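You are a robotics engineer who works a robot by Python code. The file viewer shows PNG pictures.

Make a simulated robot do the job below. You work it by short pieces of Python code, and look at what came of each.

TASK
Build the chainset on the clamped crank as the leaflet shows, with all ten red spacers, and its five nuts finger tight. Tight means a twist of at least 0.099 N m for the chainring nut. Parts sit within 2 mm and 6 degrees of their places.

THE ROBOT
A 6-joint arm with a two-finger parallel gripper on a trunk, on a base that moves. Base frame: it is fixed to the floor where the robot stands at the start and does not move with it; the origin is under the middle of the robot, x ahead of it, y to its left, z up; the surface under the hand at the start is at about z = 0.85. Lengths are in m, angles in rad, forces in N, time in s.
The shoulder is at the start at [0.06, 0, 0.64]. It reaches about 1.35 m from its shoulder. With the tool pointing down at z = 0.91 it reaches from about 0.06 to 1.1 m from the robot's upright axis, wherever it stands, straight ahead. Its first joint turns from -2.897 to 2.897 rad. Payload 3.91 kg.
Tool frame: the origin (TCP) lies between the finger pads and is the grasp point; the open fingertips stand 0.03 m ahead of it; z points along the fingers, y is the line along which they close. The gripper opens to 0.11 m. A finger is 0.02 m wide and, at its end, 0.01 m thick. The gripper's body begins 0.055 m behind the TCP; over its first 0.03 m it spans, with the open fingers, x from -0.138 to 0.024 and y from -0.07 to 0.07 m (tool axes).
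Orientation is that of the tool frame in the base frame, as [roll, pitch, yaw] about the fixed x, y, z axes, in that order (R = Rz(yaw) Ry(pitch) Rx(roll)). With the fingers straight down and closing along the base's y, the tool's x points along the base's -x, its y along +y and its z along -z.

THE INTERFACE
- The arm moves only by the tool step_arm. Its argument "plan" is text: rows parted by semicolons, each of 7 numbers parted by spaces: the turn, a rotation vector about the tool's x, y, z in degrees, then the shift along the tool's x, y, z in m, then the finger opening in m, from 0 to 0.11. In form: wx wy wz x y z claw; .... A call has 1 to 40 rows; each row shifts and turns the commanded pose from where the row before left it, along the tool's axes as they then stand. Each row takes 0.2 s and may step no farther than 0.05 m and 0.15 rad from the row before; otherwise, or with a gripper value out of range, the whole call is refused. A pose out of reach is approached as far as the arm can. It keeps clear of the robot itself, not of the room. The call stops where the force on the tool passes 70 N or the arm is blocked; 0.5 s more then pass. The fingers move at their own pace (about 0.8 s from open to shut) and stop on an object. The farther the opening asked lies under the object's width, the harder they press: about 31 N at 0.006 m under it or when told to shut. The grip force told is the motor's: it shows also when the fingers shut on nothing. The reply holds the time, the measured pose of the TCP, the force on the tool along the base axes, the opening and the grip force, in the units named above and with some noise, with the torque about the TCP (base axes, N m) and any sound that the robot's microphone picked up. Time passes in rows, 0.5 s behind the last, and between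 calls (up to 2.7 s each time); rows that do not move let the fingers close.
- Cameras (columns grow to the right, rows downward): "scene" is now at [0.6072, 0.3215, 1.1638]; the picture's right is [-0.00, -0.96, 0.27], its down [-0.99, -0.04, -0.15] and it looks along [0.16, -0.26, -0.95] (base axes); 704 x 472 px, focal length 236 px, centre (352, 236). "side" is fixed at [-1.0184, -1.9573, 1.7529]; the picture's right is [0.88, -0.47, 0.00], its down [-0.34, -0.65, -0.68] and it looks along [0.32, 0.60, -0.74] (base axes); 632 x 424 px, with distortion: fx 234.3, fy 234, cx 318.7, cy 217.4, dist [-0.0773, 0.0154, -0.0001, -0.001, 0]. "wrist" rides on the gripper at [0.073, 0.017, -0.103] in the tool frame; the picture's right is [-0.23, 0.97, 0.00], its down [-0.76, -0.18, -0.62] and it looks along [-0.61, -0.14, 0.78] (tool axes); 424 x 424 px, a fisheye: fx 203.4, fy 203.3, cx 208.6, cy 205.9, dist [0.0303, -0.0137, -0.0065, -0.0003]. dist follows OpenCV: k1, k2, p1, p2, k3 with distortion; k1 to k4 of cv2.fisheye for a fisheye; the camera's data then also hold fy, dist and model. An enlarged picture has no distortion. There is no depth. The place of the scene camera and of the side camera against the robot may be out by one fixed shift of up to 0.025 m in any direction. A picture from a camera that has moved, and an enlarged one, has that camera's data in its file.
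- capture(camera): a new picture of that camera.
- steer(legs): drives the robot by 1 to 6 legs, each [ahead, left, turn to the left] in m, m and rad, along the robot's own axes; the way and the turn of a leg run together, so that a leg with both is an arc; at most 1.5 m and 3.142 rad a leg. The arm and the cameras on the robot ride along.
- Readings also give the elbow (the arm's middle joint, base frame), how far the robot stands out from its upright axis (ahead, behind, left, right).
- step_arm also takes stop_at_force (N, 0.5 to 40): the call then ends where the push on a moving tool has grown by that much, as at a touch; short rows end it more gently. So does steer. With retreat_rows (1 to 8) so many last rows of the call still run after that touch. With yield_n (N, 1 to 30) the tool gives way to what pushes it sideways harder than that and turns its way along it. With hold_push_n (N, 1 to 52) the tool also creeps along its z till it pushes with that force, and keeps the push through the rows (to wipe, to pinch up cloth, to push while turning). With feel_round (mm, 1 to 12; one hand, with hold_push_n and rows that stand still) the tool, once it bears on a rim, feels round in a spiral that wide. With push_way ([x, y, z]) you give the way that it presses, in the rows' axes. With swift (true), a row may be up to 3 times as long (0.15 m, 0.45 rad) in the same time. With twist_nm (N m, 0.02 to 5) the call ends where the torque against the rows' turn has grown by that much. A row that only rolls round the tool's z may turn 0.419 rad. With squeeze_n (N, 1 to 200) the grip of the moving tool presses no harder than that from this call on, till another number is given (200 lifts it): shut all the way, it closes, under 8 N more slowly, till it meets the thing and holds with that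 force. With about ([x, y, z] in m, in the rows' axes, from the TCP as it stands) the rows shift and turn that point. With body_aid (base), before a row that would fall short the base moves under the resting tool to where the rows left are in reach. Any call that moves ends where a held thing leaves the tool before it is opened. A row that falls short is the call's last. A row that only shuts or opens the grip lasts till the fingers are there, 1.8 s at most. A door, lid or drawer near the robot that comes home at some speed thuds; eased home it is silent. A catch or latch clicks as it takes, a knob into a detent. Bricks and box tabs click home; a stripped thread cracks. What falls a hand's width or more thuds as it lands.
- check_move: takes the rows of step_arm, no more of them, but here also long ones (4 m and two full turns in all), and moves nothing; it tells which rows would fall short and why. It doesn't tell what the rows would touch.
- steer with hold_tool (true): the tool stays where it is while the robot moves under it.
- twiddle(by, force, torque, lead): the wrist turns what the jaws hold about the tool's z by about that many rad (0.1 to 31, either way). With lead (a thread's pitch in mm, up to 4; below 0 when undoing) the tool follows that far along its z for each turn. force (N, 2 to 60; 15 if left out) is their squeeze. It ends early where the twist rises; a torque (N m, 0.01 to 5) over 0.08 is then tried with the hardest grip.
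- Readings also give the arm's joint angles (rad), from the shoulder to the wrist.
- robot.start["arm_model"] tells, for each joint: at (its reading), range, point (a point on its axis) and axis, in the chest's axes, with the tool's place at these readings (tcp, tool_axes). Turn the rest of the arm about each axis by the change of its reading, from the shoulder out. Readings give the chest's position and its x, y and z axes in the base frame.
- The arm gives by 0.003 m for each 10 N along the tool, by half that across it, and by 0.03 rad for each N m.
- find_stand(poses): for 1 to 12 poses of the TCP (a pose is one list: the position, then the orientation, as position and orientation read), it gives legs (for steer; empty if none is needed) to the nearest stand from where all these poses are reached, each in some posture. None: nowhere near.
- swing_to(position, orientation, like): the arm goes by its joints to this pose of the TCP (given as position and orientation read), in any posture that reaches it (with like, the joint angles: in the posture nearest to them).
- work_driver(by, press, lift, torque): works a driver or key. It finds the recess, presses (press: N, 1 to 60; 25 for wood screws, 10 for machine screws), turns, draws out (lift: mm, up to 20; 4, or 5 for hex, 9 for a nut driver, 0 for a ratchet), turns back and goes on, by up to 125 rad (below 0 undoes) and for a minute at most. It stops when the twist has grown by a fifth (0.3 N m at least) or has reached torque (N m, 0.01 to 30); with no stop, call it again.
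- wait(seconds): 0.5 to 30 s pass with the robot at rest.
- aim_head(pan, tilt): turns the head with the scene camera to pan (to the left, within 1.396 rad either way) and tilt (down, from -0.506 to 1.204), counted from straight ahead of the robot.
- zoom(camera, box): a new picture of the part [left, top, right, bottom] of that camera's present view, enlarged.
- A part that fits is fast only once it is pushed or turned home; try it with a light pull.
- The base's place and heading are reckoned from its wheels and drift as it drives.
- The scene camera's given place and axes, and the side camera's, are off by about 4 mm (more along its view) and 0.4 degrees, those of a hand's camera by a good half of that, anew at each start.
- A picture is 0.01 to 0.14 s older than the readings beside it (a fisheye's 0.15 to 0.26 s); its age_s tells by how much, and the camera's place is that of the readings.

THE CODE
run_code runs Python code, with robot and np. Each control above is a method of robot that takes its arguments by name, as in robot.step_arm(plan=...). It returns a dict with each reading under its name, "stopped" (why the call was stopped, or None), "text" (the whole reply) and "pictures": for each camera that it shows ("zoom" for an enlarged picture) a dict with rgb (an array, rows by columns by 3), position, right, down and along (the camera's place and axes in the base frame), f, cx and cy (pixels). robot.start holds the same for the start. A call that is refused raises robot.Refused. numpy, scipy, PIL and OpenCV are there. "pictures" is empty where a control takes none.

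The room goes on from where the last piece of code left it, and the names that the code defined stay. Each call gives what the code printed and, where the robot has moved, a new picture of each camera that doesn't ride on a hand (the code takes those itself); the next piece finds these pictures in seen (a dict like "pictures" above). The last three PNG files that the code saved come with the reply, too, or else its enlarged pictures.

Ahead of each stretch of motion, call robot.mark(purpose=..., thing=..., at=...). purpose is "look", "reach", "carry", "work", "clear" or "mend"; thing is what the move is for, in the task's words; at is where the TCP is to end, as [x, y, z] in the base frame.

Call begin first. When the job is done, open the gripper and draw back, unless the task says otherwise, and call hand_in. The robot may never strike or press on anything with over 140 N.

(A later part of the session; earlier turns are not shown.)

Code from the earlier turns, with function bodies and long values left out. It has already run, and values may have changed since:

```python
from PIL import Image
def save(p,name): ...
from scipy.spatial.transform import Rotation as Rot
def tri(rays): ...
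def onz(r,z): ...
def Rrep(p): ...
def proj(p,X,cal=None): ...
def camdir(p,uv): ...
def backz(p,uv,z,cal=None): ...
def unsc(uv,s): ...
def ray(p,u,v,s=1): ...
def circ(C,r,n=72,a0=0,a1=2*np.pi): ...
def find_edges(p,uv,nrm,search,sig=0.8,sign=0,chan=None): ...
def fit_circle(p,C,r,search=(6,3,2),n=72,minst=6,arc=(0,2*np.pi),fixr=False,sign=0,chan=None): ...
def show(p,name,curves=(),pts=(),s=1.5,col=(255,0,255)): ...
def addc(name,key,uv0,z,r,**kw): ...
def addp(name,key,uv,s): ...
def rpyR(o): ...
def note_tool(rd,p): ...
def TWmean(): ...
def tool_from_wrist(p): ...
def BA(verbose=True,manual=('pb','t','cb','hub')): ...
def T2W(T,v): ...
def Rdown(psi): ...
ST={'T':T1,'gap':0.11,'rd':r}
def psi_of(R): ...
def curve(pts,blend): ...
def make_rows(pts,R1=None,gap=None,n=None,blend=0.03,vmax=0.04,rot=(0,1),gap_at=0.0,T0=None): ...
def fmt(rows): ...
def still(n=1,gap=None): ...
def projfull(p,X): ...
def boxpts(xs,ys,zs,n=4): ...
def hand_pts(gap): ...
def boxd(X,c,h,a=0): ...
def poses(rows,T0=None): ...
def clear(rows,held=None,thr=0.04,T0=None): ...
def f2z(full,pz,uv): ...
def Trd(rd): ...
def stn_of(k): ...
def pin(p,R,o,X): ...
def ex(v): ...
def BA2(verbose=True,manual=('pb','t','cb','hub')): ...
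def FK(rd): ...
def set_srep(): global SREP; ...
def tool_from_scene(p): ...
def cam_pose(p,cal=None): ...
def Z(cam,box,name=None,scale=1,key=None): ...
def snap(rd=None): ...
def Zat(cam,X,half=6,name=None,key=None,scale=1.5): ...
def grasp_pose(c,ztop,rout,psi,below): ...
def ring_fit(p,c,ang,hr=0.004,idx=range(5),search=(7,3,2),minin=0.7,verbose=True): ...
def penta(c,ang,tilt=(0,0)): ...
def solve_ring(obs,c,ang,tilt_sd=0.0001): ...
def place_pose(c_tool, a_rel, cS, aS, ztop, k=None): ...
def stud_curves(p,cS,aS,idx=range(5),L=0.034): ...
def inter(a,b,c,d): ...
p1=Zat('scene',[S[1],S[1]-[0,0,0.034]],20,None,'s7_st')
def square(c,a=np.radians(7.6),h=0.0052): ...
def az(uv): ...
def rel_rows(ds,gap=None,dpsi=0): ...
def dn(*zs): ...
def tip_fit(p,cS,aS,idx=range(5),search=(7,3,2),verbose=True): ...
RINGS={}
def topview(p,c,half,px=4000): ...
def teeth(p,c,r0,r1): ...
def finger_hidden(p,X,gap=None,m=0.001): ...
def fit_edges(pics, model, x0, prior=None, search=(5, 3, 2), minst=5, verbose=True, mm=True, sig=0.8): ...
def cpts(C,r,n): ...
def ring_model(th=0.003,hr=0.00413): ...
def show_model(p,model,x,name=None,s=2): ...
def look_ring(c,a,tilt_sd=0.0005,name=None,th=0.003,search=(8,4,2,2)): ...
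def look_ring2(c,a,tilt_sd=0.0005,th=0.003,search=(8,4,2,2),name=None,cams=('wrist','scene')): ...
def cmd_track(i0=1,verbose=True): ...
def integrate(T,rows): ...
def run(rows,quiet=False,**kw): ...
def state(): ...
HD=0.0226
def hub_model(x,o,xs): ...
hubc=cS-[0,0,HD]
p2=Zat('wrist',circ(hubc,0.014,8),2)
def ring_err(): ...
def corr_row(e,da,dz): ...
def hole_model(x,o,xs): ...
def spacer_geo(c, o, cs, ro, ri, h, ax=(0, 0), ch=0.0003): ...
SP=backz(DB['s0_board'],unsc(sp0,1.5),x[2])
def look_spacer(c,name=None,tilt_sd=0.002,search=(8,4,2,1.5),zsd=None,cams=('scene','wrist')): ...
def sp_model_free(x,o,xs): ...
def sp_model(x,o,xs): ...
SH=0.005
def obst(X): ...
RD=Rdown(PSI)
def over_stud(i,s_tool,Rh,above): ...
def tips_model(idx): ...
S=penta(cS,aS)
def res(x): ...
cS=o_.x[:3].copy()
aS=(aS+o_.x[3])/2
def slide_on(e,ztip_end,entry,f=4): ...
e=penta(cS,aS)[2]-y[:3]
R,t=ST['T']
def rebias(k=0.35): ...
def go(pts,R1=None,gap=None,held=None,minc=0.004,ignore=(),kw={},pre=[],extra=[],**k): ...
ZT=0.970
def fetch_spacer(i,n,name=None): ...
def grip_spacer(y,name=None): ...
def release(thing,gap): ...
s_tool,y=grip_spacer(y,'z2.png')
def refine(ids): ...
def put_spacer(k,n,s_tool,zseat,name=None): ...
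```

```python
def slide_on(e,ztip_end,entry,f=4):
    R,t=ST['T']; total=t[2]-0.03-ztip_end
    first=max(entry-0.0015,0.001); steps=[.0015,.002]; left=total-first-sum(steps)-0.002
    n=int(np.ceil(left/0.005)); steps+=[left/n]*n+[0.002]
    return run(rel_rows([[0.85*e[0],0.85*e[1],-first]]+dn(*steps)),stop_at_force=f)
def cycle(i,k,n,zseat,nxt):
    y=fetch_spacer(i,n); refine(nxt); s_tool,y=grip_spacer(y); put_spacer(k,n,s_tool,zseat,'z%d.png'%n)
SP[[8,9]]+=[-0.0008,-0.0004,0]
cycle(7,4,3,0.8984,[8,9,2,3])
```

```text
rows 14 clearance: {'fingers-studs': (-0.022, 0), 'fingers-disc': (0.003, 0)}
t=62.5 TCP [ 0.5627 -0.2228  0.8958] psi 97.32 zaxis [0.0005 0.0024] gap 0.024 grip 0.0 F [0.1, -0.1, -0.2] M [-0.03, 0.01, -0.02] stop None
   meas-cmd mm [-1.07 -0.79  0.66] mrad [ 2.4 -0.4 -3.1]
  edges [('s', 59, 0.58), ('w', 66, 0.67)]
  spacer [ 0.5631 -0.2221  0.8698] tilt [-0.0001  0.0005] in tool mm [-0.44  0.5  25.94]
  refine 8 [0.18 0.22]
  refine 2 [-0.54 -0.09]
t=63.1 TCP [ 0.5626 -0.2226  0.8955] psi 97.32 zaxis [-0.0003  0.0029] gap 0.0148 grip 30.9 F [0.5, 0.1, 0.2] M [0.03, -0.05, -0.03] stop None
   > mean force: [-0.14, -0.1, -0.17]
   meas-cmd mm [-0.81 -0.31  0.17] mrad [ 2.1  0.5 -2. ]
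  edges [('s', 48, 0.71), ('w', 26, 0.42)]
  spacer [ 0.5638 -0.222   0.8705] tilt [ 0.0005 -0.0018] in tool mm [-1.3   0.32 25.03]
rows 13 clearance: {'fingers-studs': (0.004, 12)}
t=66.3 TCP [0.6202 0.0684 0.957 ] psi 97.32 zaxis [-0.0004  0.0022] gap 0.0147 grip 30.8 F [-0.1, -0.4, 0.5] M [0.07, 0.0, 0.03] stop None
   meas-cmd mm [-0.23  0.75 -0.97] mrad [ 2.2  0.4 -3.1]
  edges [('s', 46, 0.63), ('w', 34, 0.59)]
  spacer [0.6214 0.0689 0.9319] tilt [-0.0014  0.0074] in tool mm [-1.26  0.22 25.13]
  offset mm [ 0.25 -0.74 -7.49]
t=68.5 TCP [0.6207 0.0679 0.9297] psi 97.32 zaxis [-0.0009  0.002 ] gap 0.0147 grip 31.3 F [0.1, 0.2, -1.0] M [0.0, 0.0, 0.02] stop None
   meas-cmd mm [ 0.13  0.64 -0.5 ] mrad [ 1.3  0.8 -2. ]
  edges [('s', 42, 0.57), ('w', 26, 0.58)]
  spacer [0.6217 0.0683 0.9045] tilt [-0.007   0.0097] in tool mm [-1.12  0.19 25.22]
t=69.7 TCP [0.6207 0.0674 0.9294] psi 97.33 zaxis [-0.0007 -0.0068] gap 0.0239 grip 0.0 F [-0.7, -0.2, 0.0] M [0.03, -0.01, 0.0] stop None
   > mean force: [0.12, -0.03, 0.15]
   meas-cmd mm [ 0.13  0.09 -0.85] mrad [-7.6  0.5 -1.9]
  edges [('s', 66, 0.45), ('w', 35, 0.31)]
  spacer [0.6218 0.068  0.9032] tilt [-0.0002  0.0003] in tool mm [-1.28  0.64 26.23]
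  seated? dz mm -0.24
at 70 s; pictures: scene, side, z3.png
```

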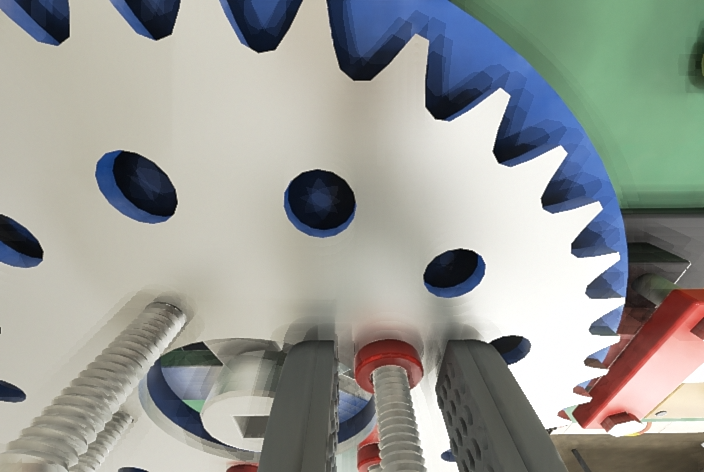

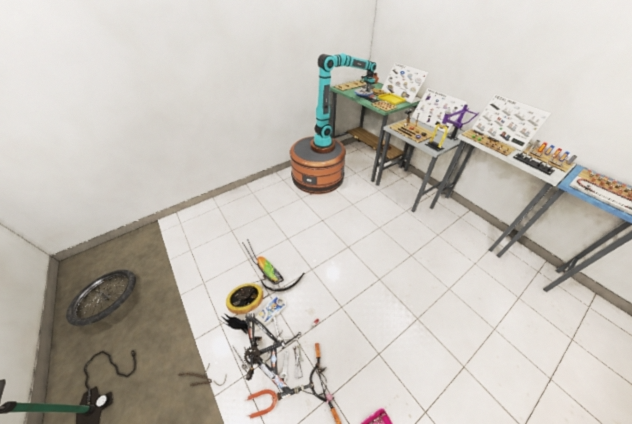

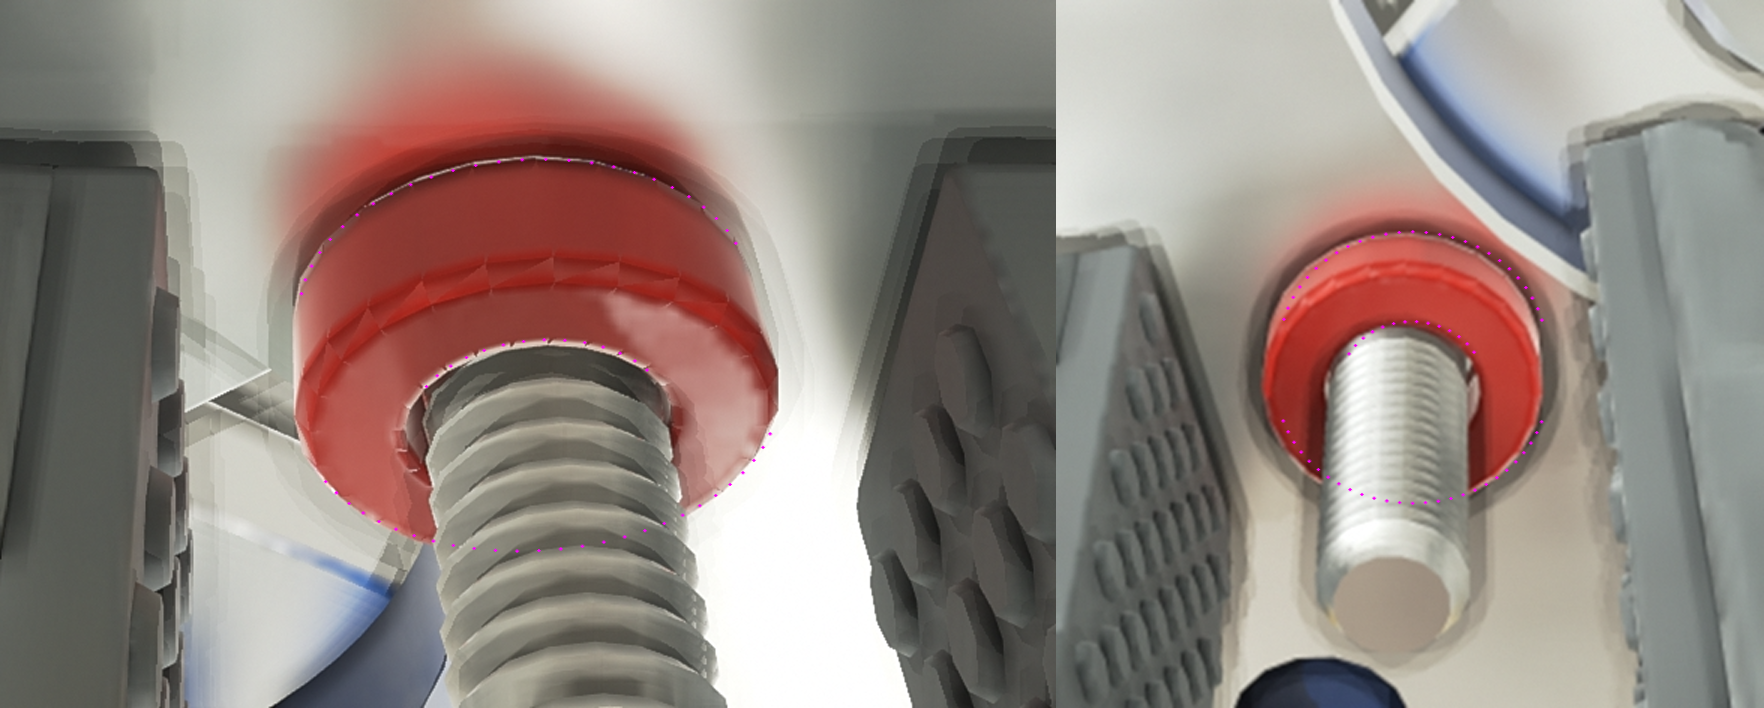

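```python
SP[:,2]=0.8701
cycle(8,0,4,0.8984,[9,3,4])
cycle(9,1,5,0.8984,[4,3])
```

```text
rows 15 clearance: {'fingers-table': (0.008, 14), 'fingers-studs': (-0.022, 0), 'fingers-disc': (0.004, 0)}
t=73.5 TCP [ 0.5688 -0.2587  0.895 ] psi 97.32 zaxis [-0.0006 -0.0058] gap 0.0239 grip 0.0 F [0.0, -0.5, -0.7] M [0.01, 0.03, 0.02] stop None
   meas-cmd mm [ 0.1  -1.35  0.16] mrad [-5.8  0.6 -3.1]
  edges [('s', 66, 0.59), ('w', 56, 0.66)]
  spacer [ 0.5686 -0.2577  0.8705] tilt [ 0.0001 -0.    ] in tool mm [ 0.06  1.14 24.48]
  refine 9 [-0.57 -1.03]
  refine 3 [-0.6 -0.8]
t=74.1 TCP [ 0.5695 -0.2575  0.8955] psi 97.33 zaxis [-0.0016 -0.0051] gap 0.0149 grip 30.2 F [-1.0, -0.2, 0.4] M [-0.02, -0.05, -0.01] stop None
   > mean force: [0.08, -0.39, -0.11]
   meas-cmd mm [0.75 0.33 0.65] mrad [-3.1  1.4 -1.9]
  edges [('s', 44, 0.57), ('w', 40, 0.55)]
  spacer [ 0.5692 -0.2575  0.8712] tilt [0.0074 0.0017] in tool mm [ 0.21  0.12 24.36]
rows 16 clearance: {'fingers-studs': (0.003, 15)}
t=78.2 TCP [0.6313 0.1186 0.9574] psi 97.38 zaxis [ 0.0045 -0.0017] gap 0.0149 grip 31.0 F [0.4, -0.6, 0.0] M [0.02, 0.03, 0.01] stop None
   meas-cmd mm [0.11 0.82 0.09] mrad [-1.7 -4.5 -2.1]
  edges [('s', 46, 0.74), ('w', 34, 0.47)]
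  spacer [0.6312 0.1189 0.9329] tilt [0.0241 0.0007] in tool mm [ 0.12  0.35 24.48]
  offset mm [-0.26 -0.91 -8.53]
t=80.5 TCP [0.6311 0.1172 0.9299] psi 97.37 zaxis [ 0.0039 -0.0019] gap 0.0149 grip 30.8 F [-0.4, 0.1, -0.4] M [0.03, 0.02, 0.01] stop None
   meas-cmd mm [ 0.19 -0.11  0.37] mrad [-1.3 -2.4 -1.5]
  edges [('s', 33, 0.61), ('w', 32, 0.78)]
  spacer [0.6309 0.1172 0.9053] tilt [-0.0051 -0.0011] in tool mm [ 0.23  0.02 24.59]
t=81.0 TCP [0.6311 0.1164 0.9297] psi 97.37 zaxis [ 0.003  -0.0022] gap 0.0241 grip 0.0 F [-0.1, -0.3, 0.1] M [-0.03, 0.0, -0.01] stop None
   > mean force: [0.13, -0.34, 0.28]
   meas-cmd mm [ 0.27 -0.91  0.11] mrad [-1.6 -1.5 -1.5]
  edges [('s', 64, 0.41), ('w', 58, 0.55)]
  spacer [0.6308 0.1171 0.9033] tilt [0.0002 0.0002] in tool mm [ 0.35  0.8  26.41]
  seated? dz mm -0.14
rows 19 clearance: {'fingers-table': (0.008, 18), 'fingers-studs': (-0.016, 0), 'fingers-disc': (0.003, 0)}
t=85.9 TCP [ 0.5749 -0.2943  0.8951] psi 97.38 zaxis [ 0.003 -0.001] gap 0.0241 grip 0.0 F [-0.6, -0.2, 0.5] M [-0.01, -0.01, 0.01] stop None
   meas-cmd mm [ 2.15 -0.48  0.25] mrad [-1.  -3.  -2.1]
  edges [('s', 67, 0.52), ('w', 54, 0.56)]
  spacer [ 0.5734 -0.2928  0.8704] tilt [-0.0003  0.0001] in tool mm [ 1.38  1.64 24.64]
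  refine 4 [-0.28 -0.46]
  refine 3 [0.03 0.2 ]
t=86.9 TCP [ 0.5748 -0.2943  0.8947] psi 97.88 zaxis [0.0018 0.0001] gap 0.0145 grip 31.5 F [-0.3, -0.8, -0.3] M [-0.03, 0.0, 0.02] stop None
   > mean force: [-0.07, 0.22, 0.28]
   meas-cmd mm [ 1.24 -0.34 -0.19] mrad [ 0.4 -0.8  7.4]
  edges [('s', 39, 0.62), ('w', 35, 0.54)]
  spacer [ 0.573  -0.2944  0.8704] tilt [0.01   0.0056] in tool mm [ 1.82  0.13 24.34]
rows 18 clearance: {'fingers-studs': (0.003, 17)}
t=91.4 TCP [0.5878 0.1432 0.9578] psi 97.88 zaxis [ 0.0021 -0.0014] gap 0.0145 grip 30.9 F [0.3, -0.4, 0.5] M [-0.03, 0.01, -0.03] stop None
   meas-cmd mm [-0.54  1.03  0.52] mrad [-1.4 -2.   6.7]
  edges [('s', 44, 0.52), ('w', 42, 0.81)]
  spacer [0.5862 0.1431 0.9335] tilt [ 0.0064 -0.0045] in tool mm [ 1.63  0.19 24.36]
  offset mm [ 0.41 -1.03 -9.01]
t=93.7 TCP [0.5883 0.1412 0.9369] psi 97.89 zaxis [0.0019 0.0002] gap 0.0145 grip 31.2 F [-0.8, 2.3, -0.8] M [0.06, 0.01, -0.02] stop stopped in row 9: the force on the tool changed by as much as was asked; the commanded pose now lies on the row's line, as far along as the tool got
   > stopped in row 9: the force on the tool changed by as much as was asked; the commanded pose now lies on the row's line, as far along as the tool got
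   meas-cmd mm [0. 0. 0.] mrad [0. 0. 0.]
  edges [('s', 43, 0.4), ('w', 27, 0.7)]
  spacer [0.5866 0.1411 0.9125] tilt [-0.0055  0.0028] in tool mm [ 1.76  0.09 24.41]
Traceback (most recent call last):
  File "code61", line 4, in <module>
    cycle(9,1,5,0.8984,[4,3])
    ~~~~~^^^^^^^^^^^^^^^^^^^^
  File "code60", line 8, in cycle
    y=fetch_spacer(i,n); refine(nxt); s_tool,y=grip_spacer(y); put_spacer(k,n,s_tool,zseat,'z%d.png'%n)
                                                               ~~~~~~~~~~^^^^^^^^^^^^^^^^^^^^^^^^^^^^^^
  File "code59", line 20, in put_spacer
    assert not rd['stopped'] and y[2]-SH-zseat<0.004,(y,rd['stopped'])
           ^^^^^^^^^^^^^^^^^^^^^^^^^^^^^^^^^^^^^^^^^
AssertionError: (array([ 0.5866,  0.1411,  0.9125, -0.0055,  0.0028]), "stopped in row 9: the force on the tool changed by as much as was asked; the commanded pose now lies on the row's line, as far along as the tool got")
at 94 s; pictures: scene, side, z4.png, z5.png
```

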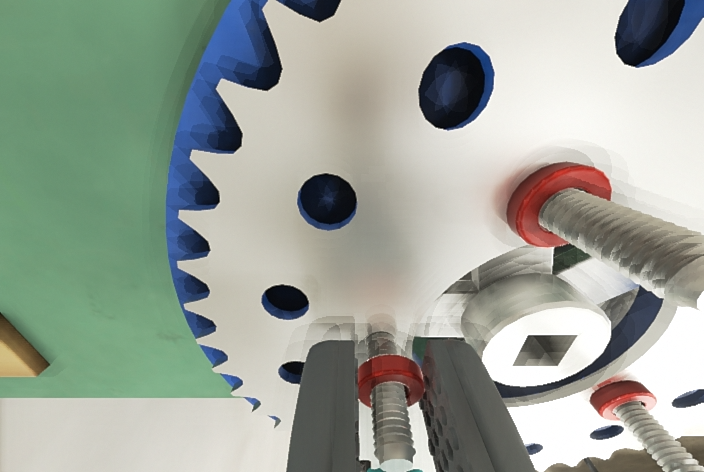

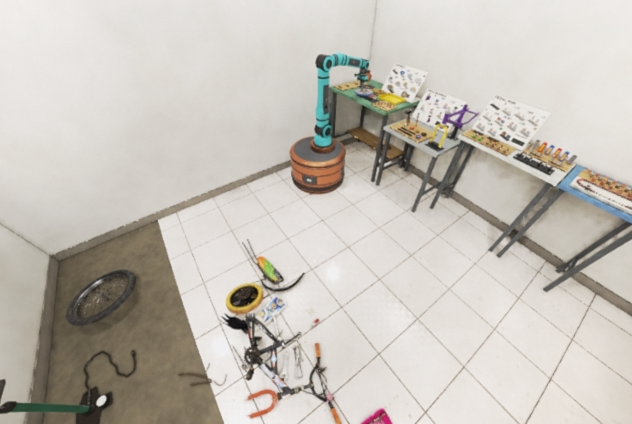

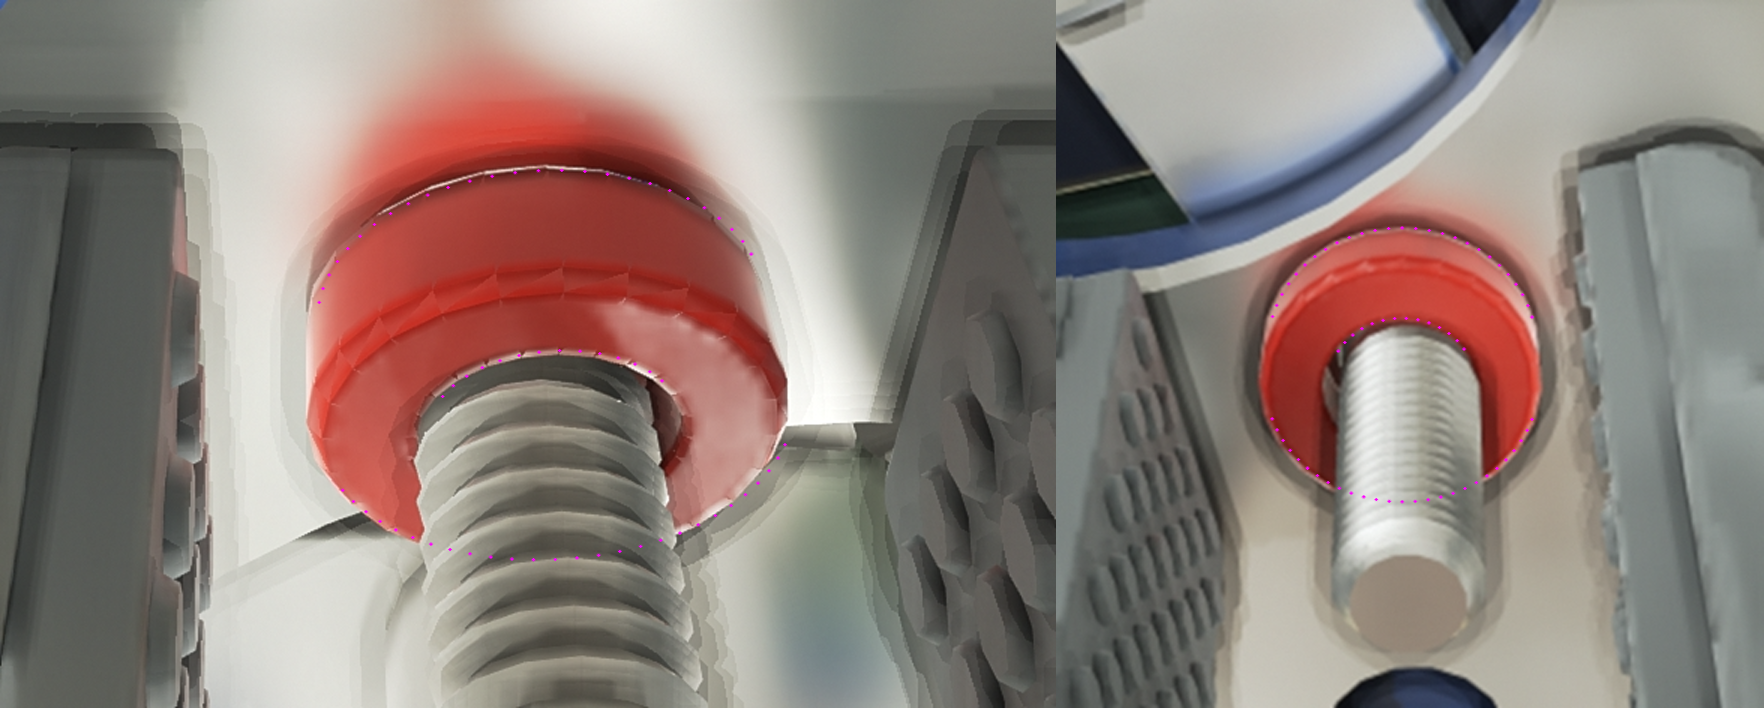

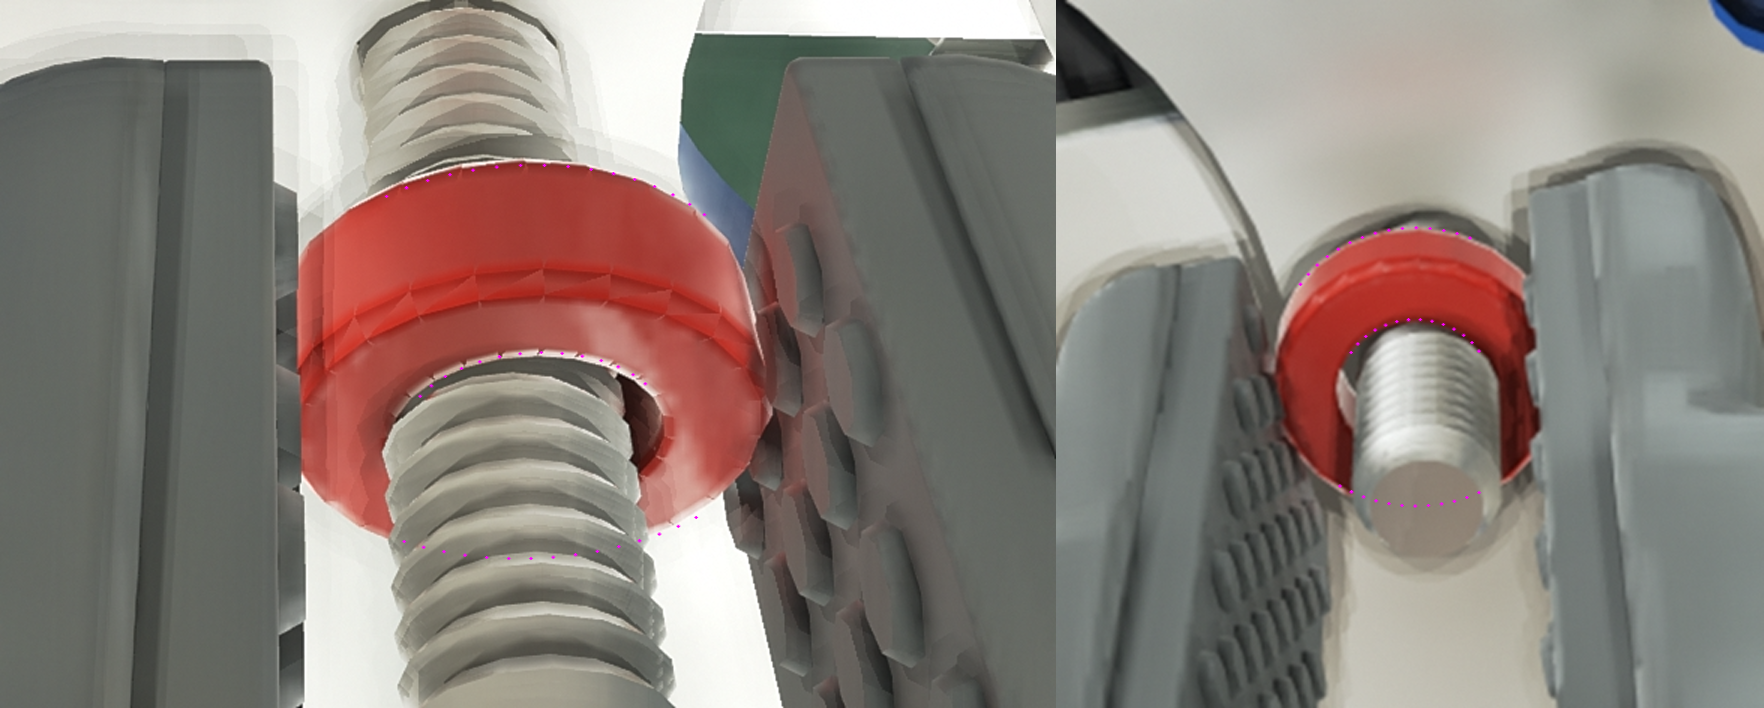

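```python
def slide_on(e,ztip_end,entry,f=6):
    R,t=ST['T']; total=t[2]-0.03-ztip_end
    first=max(entry-0.0015,0.001); steps=[.0015,.002]; left=total-first-sum(steps)-0.002
    n=int(np.ceil(left/0.005)); steps+=[left/n]*n+[0.002]
    return run(rel_rows([[0.75*e[0],0.6*e[1],-first]]+dn(*steps)),stop_at_force=f)
rd=run(rel_rows([[0,0.0007,-0.002]]+dn(0.0033,0.002)),stop_at_force=6)
assert not rd['stopped']
release('red spacer 5',0.024)
y=look_spacer(np.r_[penta(cS,aS)[1][:2],0.9034],'z1.png',search=(6,3,1.5))
```

```text
t=94.7 TCP [0.5881 0.1417 0.9306] psi 97.87 zaxis [ 0.0014 -0.0017] gap 0.0145 grip 31.4 F [0.4, 0.3, 0.2] M [0.02, -0.02, -0.03] stop None
   meas-cmd mm [-0.21 -0.21  0.94] mrad [-1.9  0.5 -0.3]
t=95.2 TCP [0.5882 0.141  0.9303] psi 97.88 zaxis [ 0.0004 -0.002 ] gap 0.0239 grip 0.0 F [0.3, -0.5, -0.1] M [-0.01, 0.03, 0.0] stop None
   > mean force: [0.07, -0.13, 0.22]
   meas-cmd mm [-0.12 -0.93  0.69] mrad [-2.3  1.5 -0.1]
  edges [('s', 64, 0.41), ('w', 62, 0.65)]
  spacer [0.5864 0.1415 0.9033] tilt [-0.      0.0003] in tool mm [ 1.69  0.81 27.05]
at 95 s; pictures: scene, side, z1.png
```

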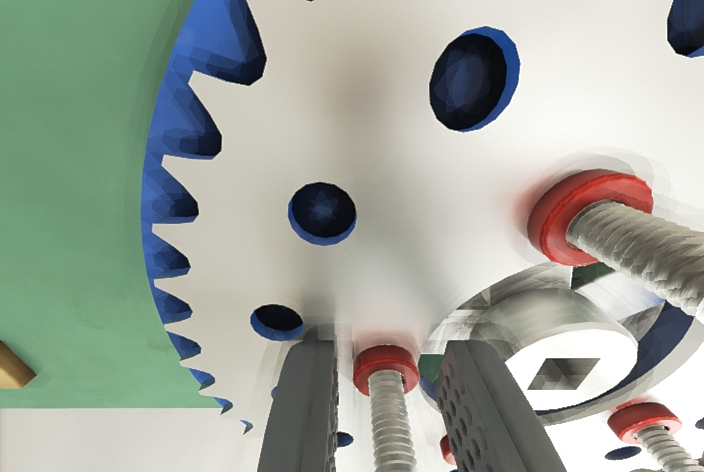

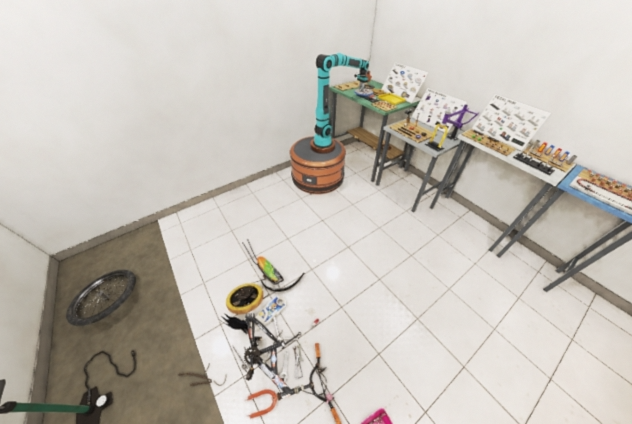

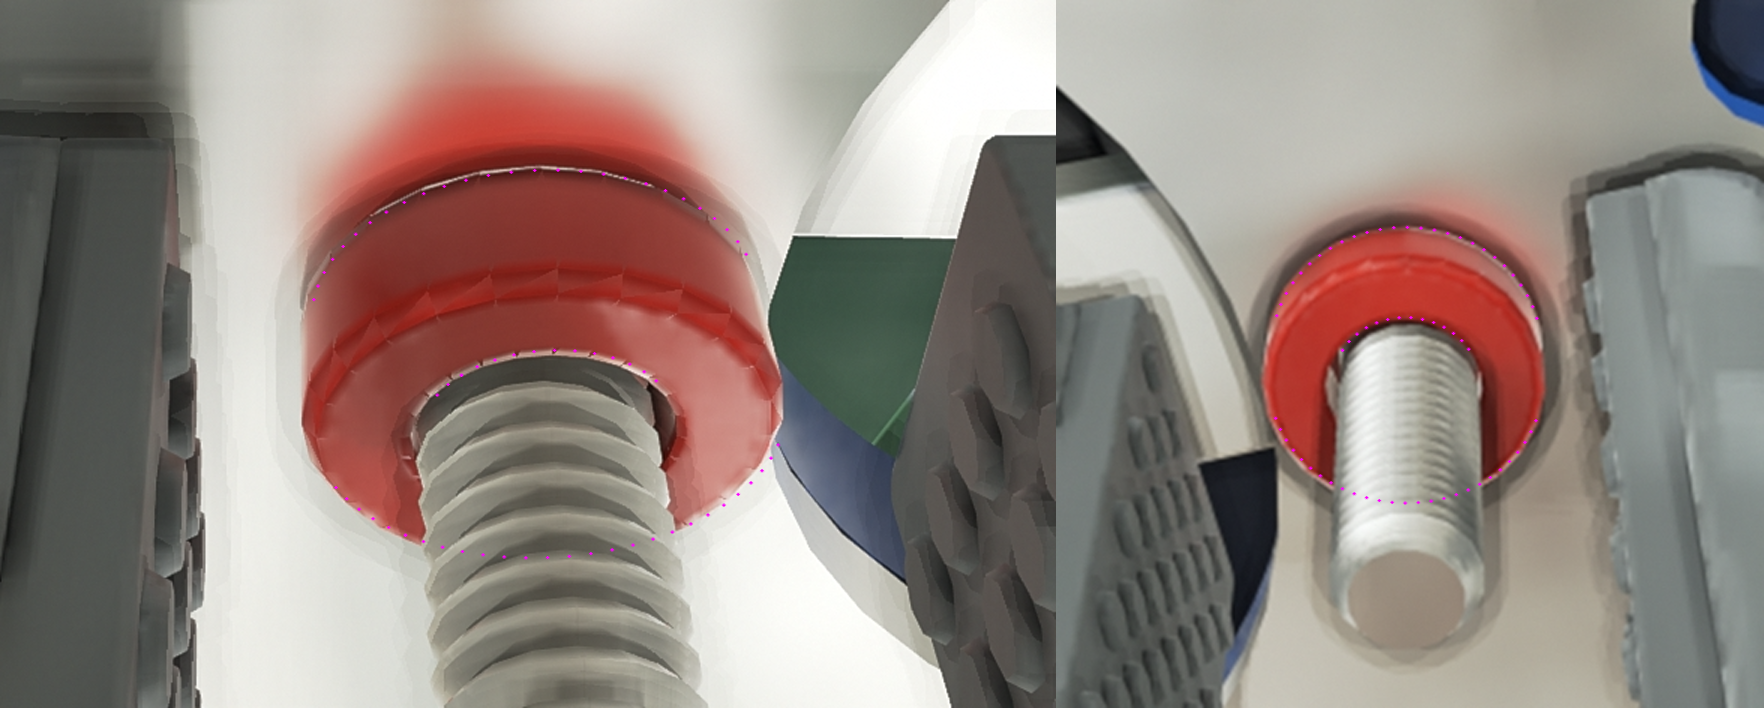

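```python
rebias(0.5)
Rg=RINGS['black']; psi=np.radians(97.4); rout=0.0737
g=grasp_pose(Rg['c']+[0,0.0004,0],0.8743,rout,psi,0.0053); t=ST['C'][1]; print(g)
robot.mark(purpose='reach',thing='black chainring',at=[float(v) for v in g])
rd=go([[t[0],t[1],0.975],[g[0],g[1],0.965],g],Rdown(psi),gap=0.052,gap_at=0.25,blend=[0.016,0.036],extra=still(1,0.052))
o=look_ring2(Rg['c'],Rg['a'],name='z1.png')
```

```text
[0.7743 0.2056 0.899 ]
rows 11 clearance: {'fingers-studs': (-0.021, 0), 'fingers-disc': (0.004, 0), 'head-leaflet': (0.006, 5)}
t=97.9 TCP [0.7739 0.2058 0.8991] psi 97.38 zaxis [-0.0001 -0.003 ] gap 0.0518 grip 0.0 F [-0.2, -0.1, 1.0] M [0.0, -0.02, 0.01] stop None
   meas-cmd mm [-0.42  0.23  0.13] mrad [-3.   0.1 -0.4]
  edges [('w', 196, 0.89)]
wrist ring [0.7679 0.2587 0.8734] ang 25.45 tilt [-0.0001  0.    ] in tool [-0.0008  0.0533  0.0256] rel -71.93
  edges [('s', 123, 0.85)]
scene ring [0.7677 0.2587 0.8741] ang 25.46 tilt [-0.0002 -0.0002] in tool [-0.0006  0.0533  0.0249] rel -71.92
at 98 s; pictures: scene, side, z1.png
```

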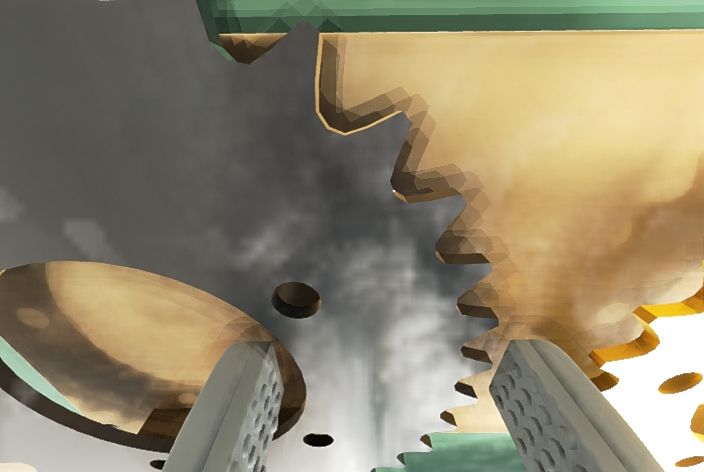

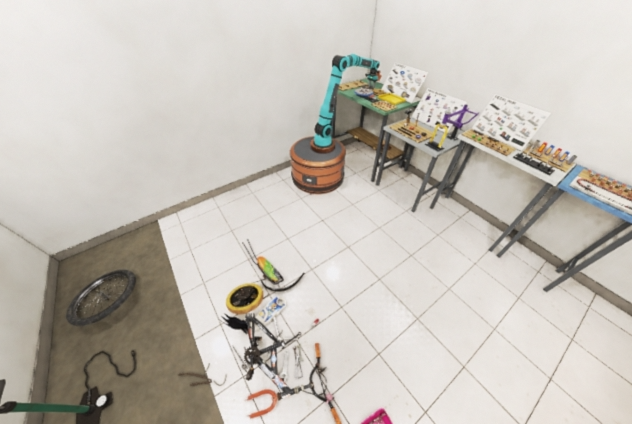

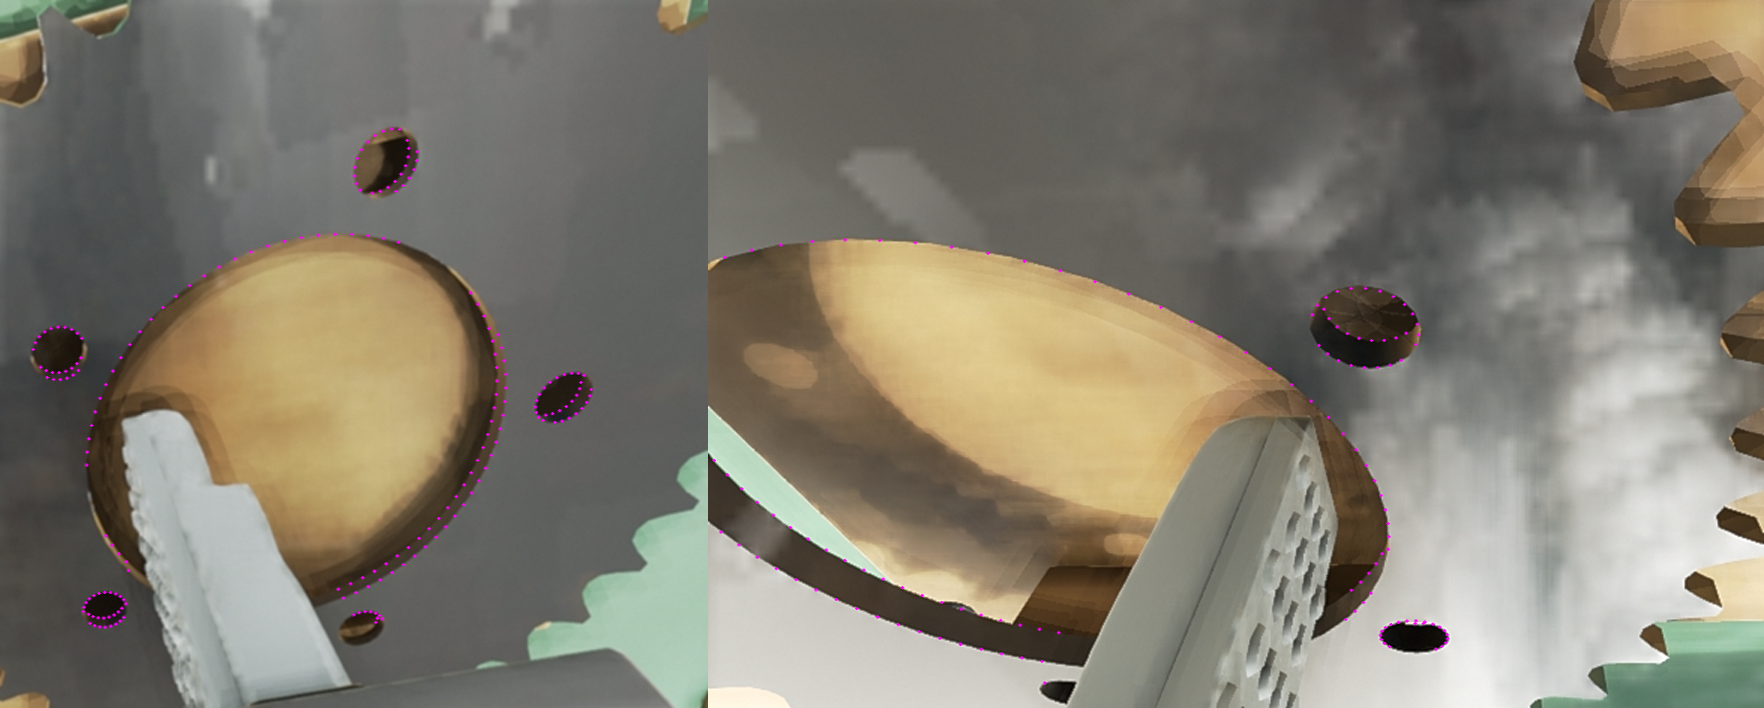

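```python
rd=run(still(1,0.0)); assert 0.038<rd['finger_gap']<0.043
o=look_ring2(o['scene'][:3],o['scene'][3],search=(5,3,2))
def take_ring(o):
    R,t=ST['T']; x=(o['wrist']+o['scene'])/2; x[2]=o['scene'][2]; return R.T@(x[:3]-t),x[3]-psi_of(R)
c_tool,a_rel=take_ring(o); t=ST['C'][1]
h,Rh=place_pose(c_tool,a_rel,cS,aS,cS[2]+0.004+0.003); print(h,np.degrees(psi_of(Rh)))
held=np.vstack([circ(c_tool+[0,0,0.003],rr,24) for rr in (0.04,0.055,0.074)])
robot.mark(purpose='carry',thing='black chainring onto the studs',at=[float(h[0]),float(h[1]),0.931])
rd=go([[t[0],t[1],0.975],[h[0],h[1],0.975],h],Rh,held=held,blend=[0.035,0.015],vmax=0.03,rot=(0.2,0.8),extra=still(1))
R,t=ST['T']; o=look_ring2(t+R@c_tool,a_rel+psi_of(R),name='z1.png',search=(3,2,2))
hubc=cS-[0,0,HD]; p2=Zat('wrist',circ(hubc,0.014,8),2); S=penta(cS,aS); p1=Zat('scene',[S[2],S[2]-[0,0,0.021]],20)
Image.fromarray(np.hstack([show(p2,None,[proj(p2,square(hubc,h=0.0062))],s=1.67)[:708],show(p1,None,stud_curves(p1,cS,aS,[2],L=0.0212),s=1.5)])).save('z2.png')
e,da,c=ring_err()
```

```text
t=98.6 TCP [0.7741 0.2055 0.8993] psi 97.37 zaxis [-0.0011 -0.0052] gap 0.0411 grip 30.6 F [0.8, -0.2, 1.0] M [-0.04, 0.01, 0.01] stop None
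   > mean force: [0.01, -0.08, 0.12]
   meas-cmd mm [-0.09 -0.18  0.25] mrad [-4.1  1.1 -0.4]
  edges [('w', 185, 0.87)]
wrist ring [0.7672 0.258  0.8752] ang 26.12 tilt [-0.0001 -0.0001] in tool [0.0001 0.0531 0.0238] rel -71.25
  edges [('s', 103, 0.74)]
scene ring [0.7669 0.2581 0.8744] ang 25.94 tilt [-0.0001 -0.0004] in tool [0.0003 0.0533 0.0246] rel -71.42
[0.5986 0.0466 0.9561] 96.78434476444416
rows 15 clearance: {'fingers-studs': (0.002, 14), 'head-leaflet': (-0.017, 6), 'held-studs': (0.004, 14)}
Traceback (most recent call last):
  File "code64", line 10, in <module>
    rd=go([[t[0],t[1],0.975],[h[0],h[1],0.975],h],Rh,held=held,blend=[0.035,0.015],vmax=0.03,rot=(0.2,0.8),extra=still(1))
  File "code58", line 10, in go
    assert not bad,bad
           ^^^^^^^
AssertionError: [(('head', 'leaflet'), (np.float64(-0.016991447395107162), 6))]
at 99 s; pictures: scene, side, 346_zoom.png, 347_zoom.png
```

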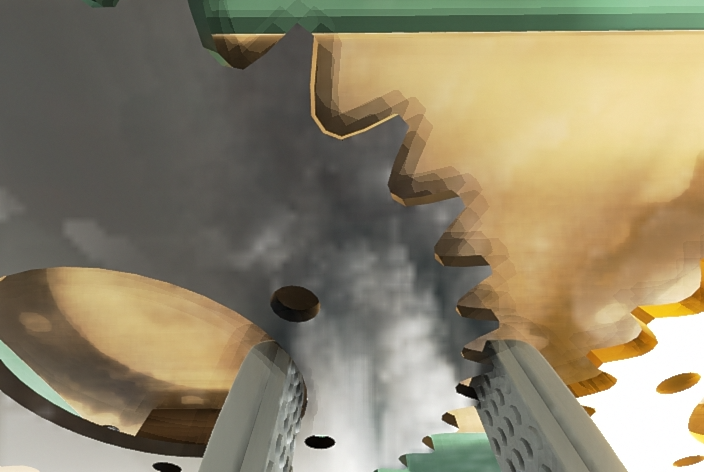

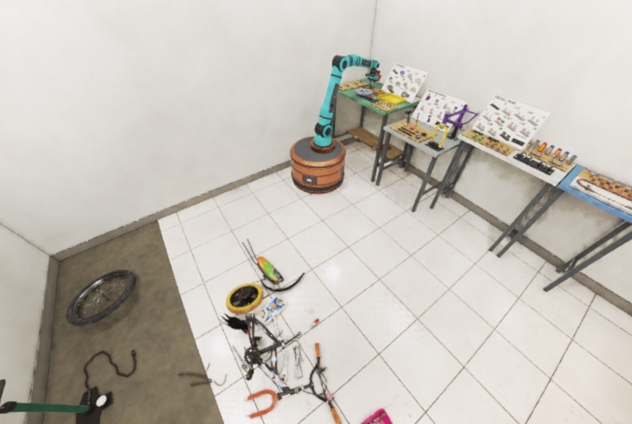

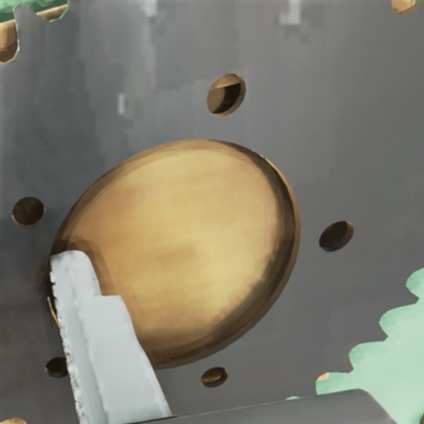

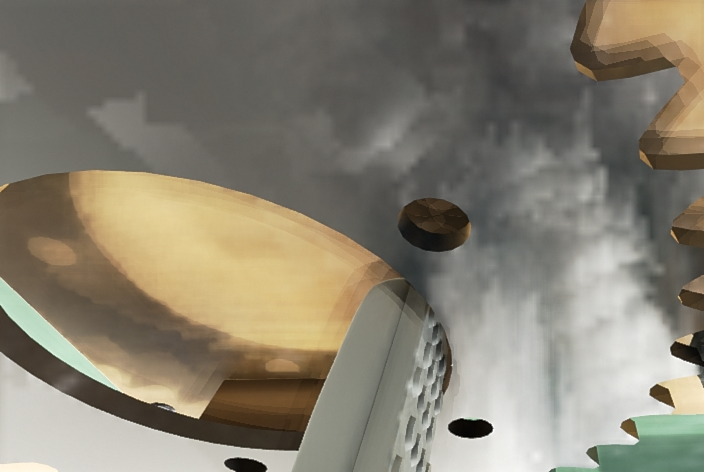

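```python
rd=go([[t[0]-0.003,t[1],0.975],[0.69,0.185,0.975],[h[0],h[1],0.975],h],Rh,held=held,blend=[0.04,0.05,0.015],vmax=0.03,rot=(0.2,0.8),extra=still(1))
R,t=ST['T']; o=look_ring2(t+R@c_tool,a_rel+psi_of(R),name='z1.png',search=(4,2,2),tilt_sd=0.02)
hubc=cS-[0,0,HD]; p2=Zat('wrist',circ(hubc,0.014,8),2); S=penta(cS,aS); p1=Zat('scene',[S[2],S[2]-[0,0,0.021]],20)
Image.fromarray(np.hstack([show(p2,None,[proj(p2,square(hubc,h=0.0062))],s=1.67)[:708],show(p1,None,stud_curves(p1,cS,aS,[2],L=0.0212),s=1.5)])).save('z2.png')
e,da,c=ring_err()
```

```text
rows 16 clearance: {'fingers-studs': (0.002, 15), 'head-leaflet': (0.008, 6), 'held-studs': (0.004, 15)}
t=102.1 TCP [0.598  0.0461 0.9565] psi 96.34 zaxis [-0.0019  0.0023] gap 0.0411 grip 30.7 F [-0.7, -0.3, -0.7] M [-0.05, 0.01, 0.0] stop None
   meas-cmd mm [-0.52 -0.51  0.39] mrad [ 2.2  1.9 -7.8]
  edges [('w', 178, 0.84)]
wrist ring [0.592  0.0988 0.9331] ang 25.10 tilt [-0.0075  0.0084] in tool [0.0002 0.053  0.0235] rel -71.24
  edges [('s', 102, 0.85)]
scene ring [0.592  0.099  0.9321] ang 24.98 tilt [-0.0003  0.0045] in tool [0.0002 0.0531 0.0245] rel -71.36
err mm [0.17 0.4 ] ang 0.44 ring top z 0.9320
at 102 s; pictures: scene, side, z1.png, z2.png
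```

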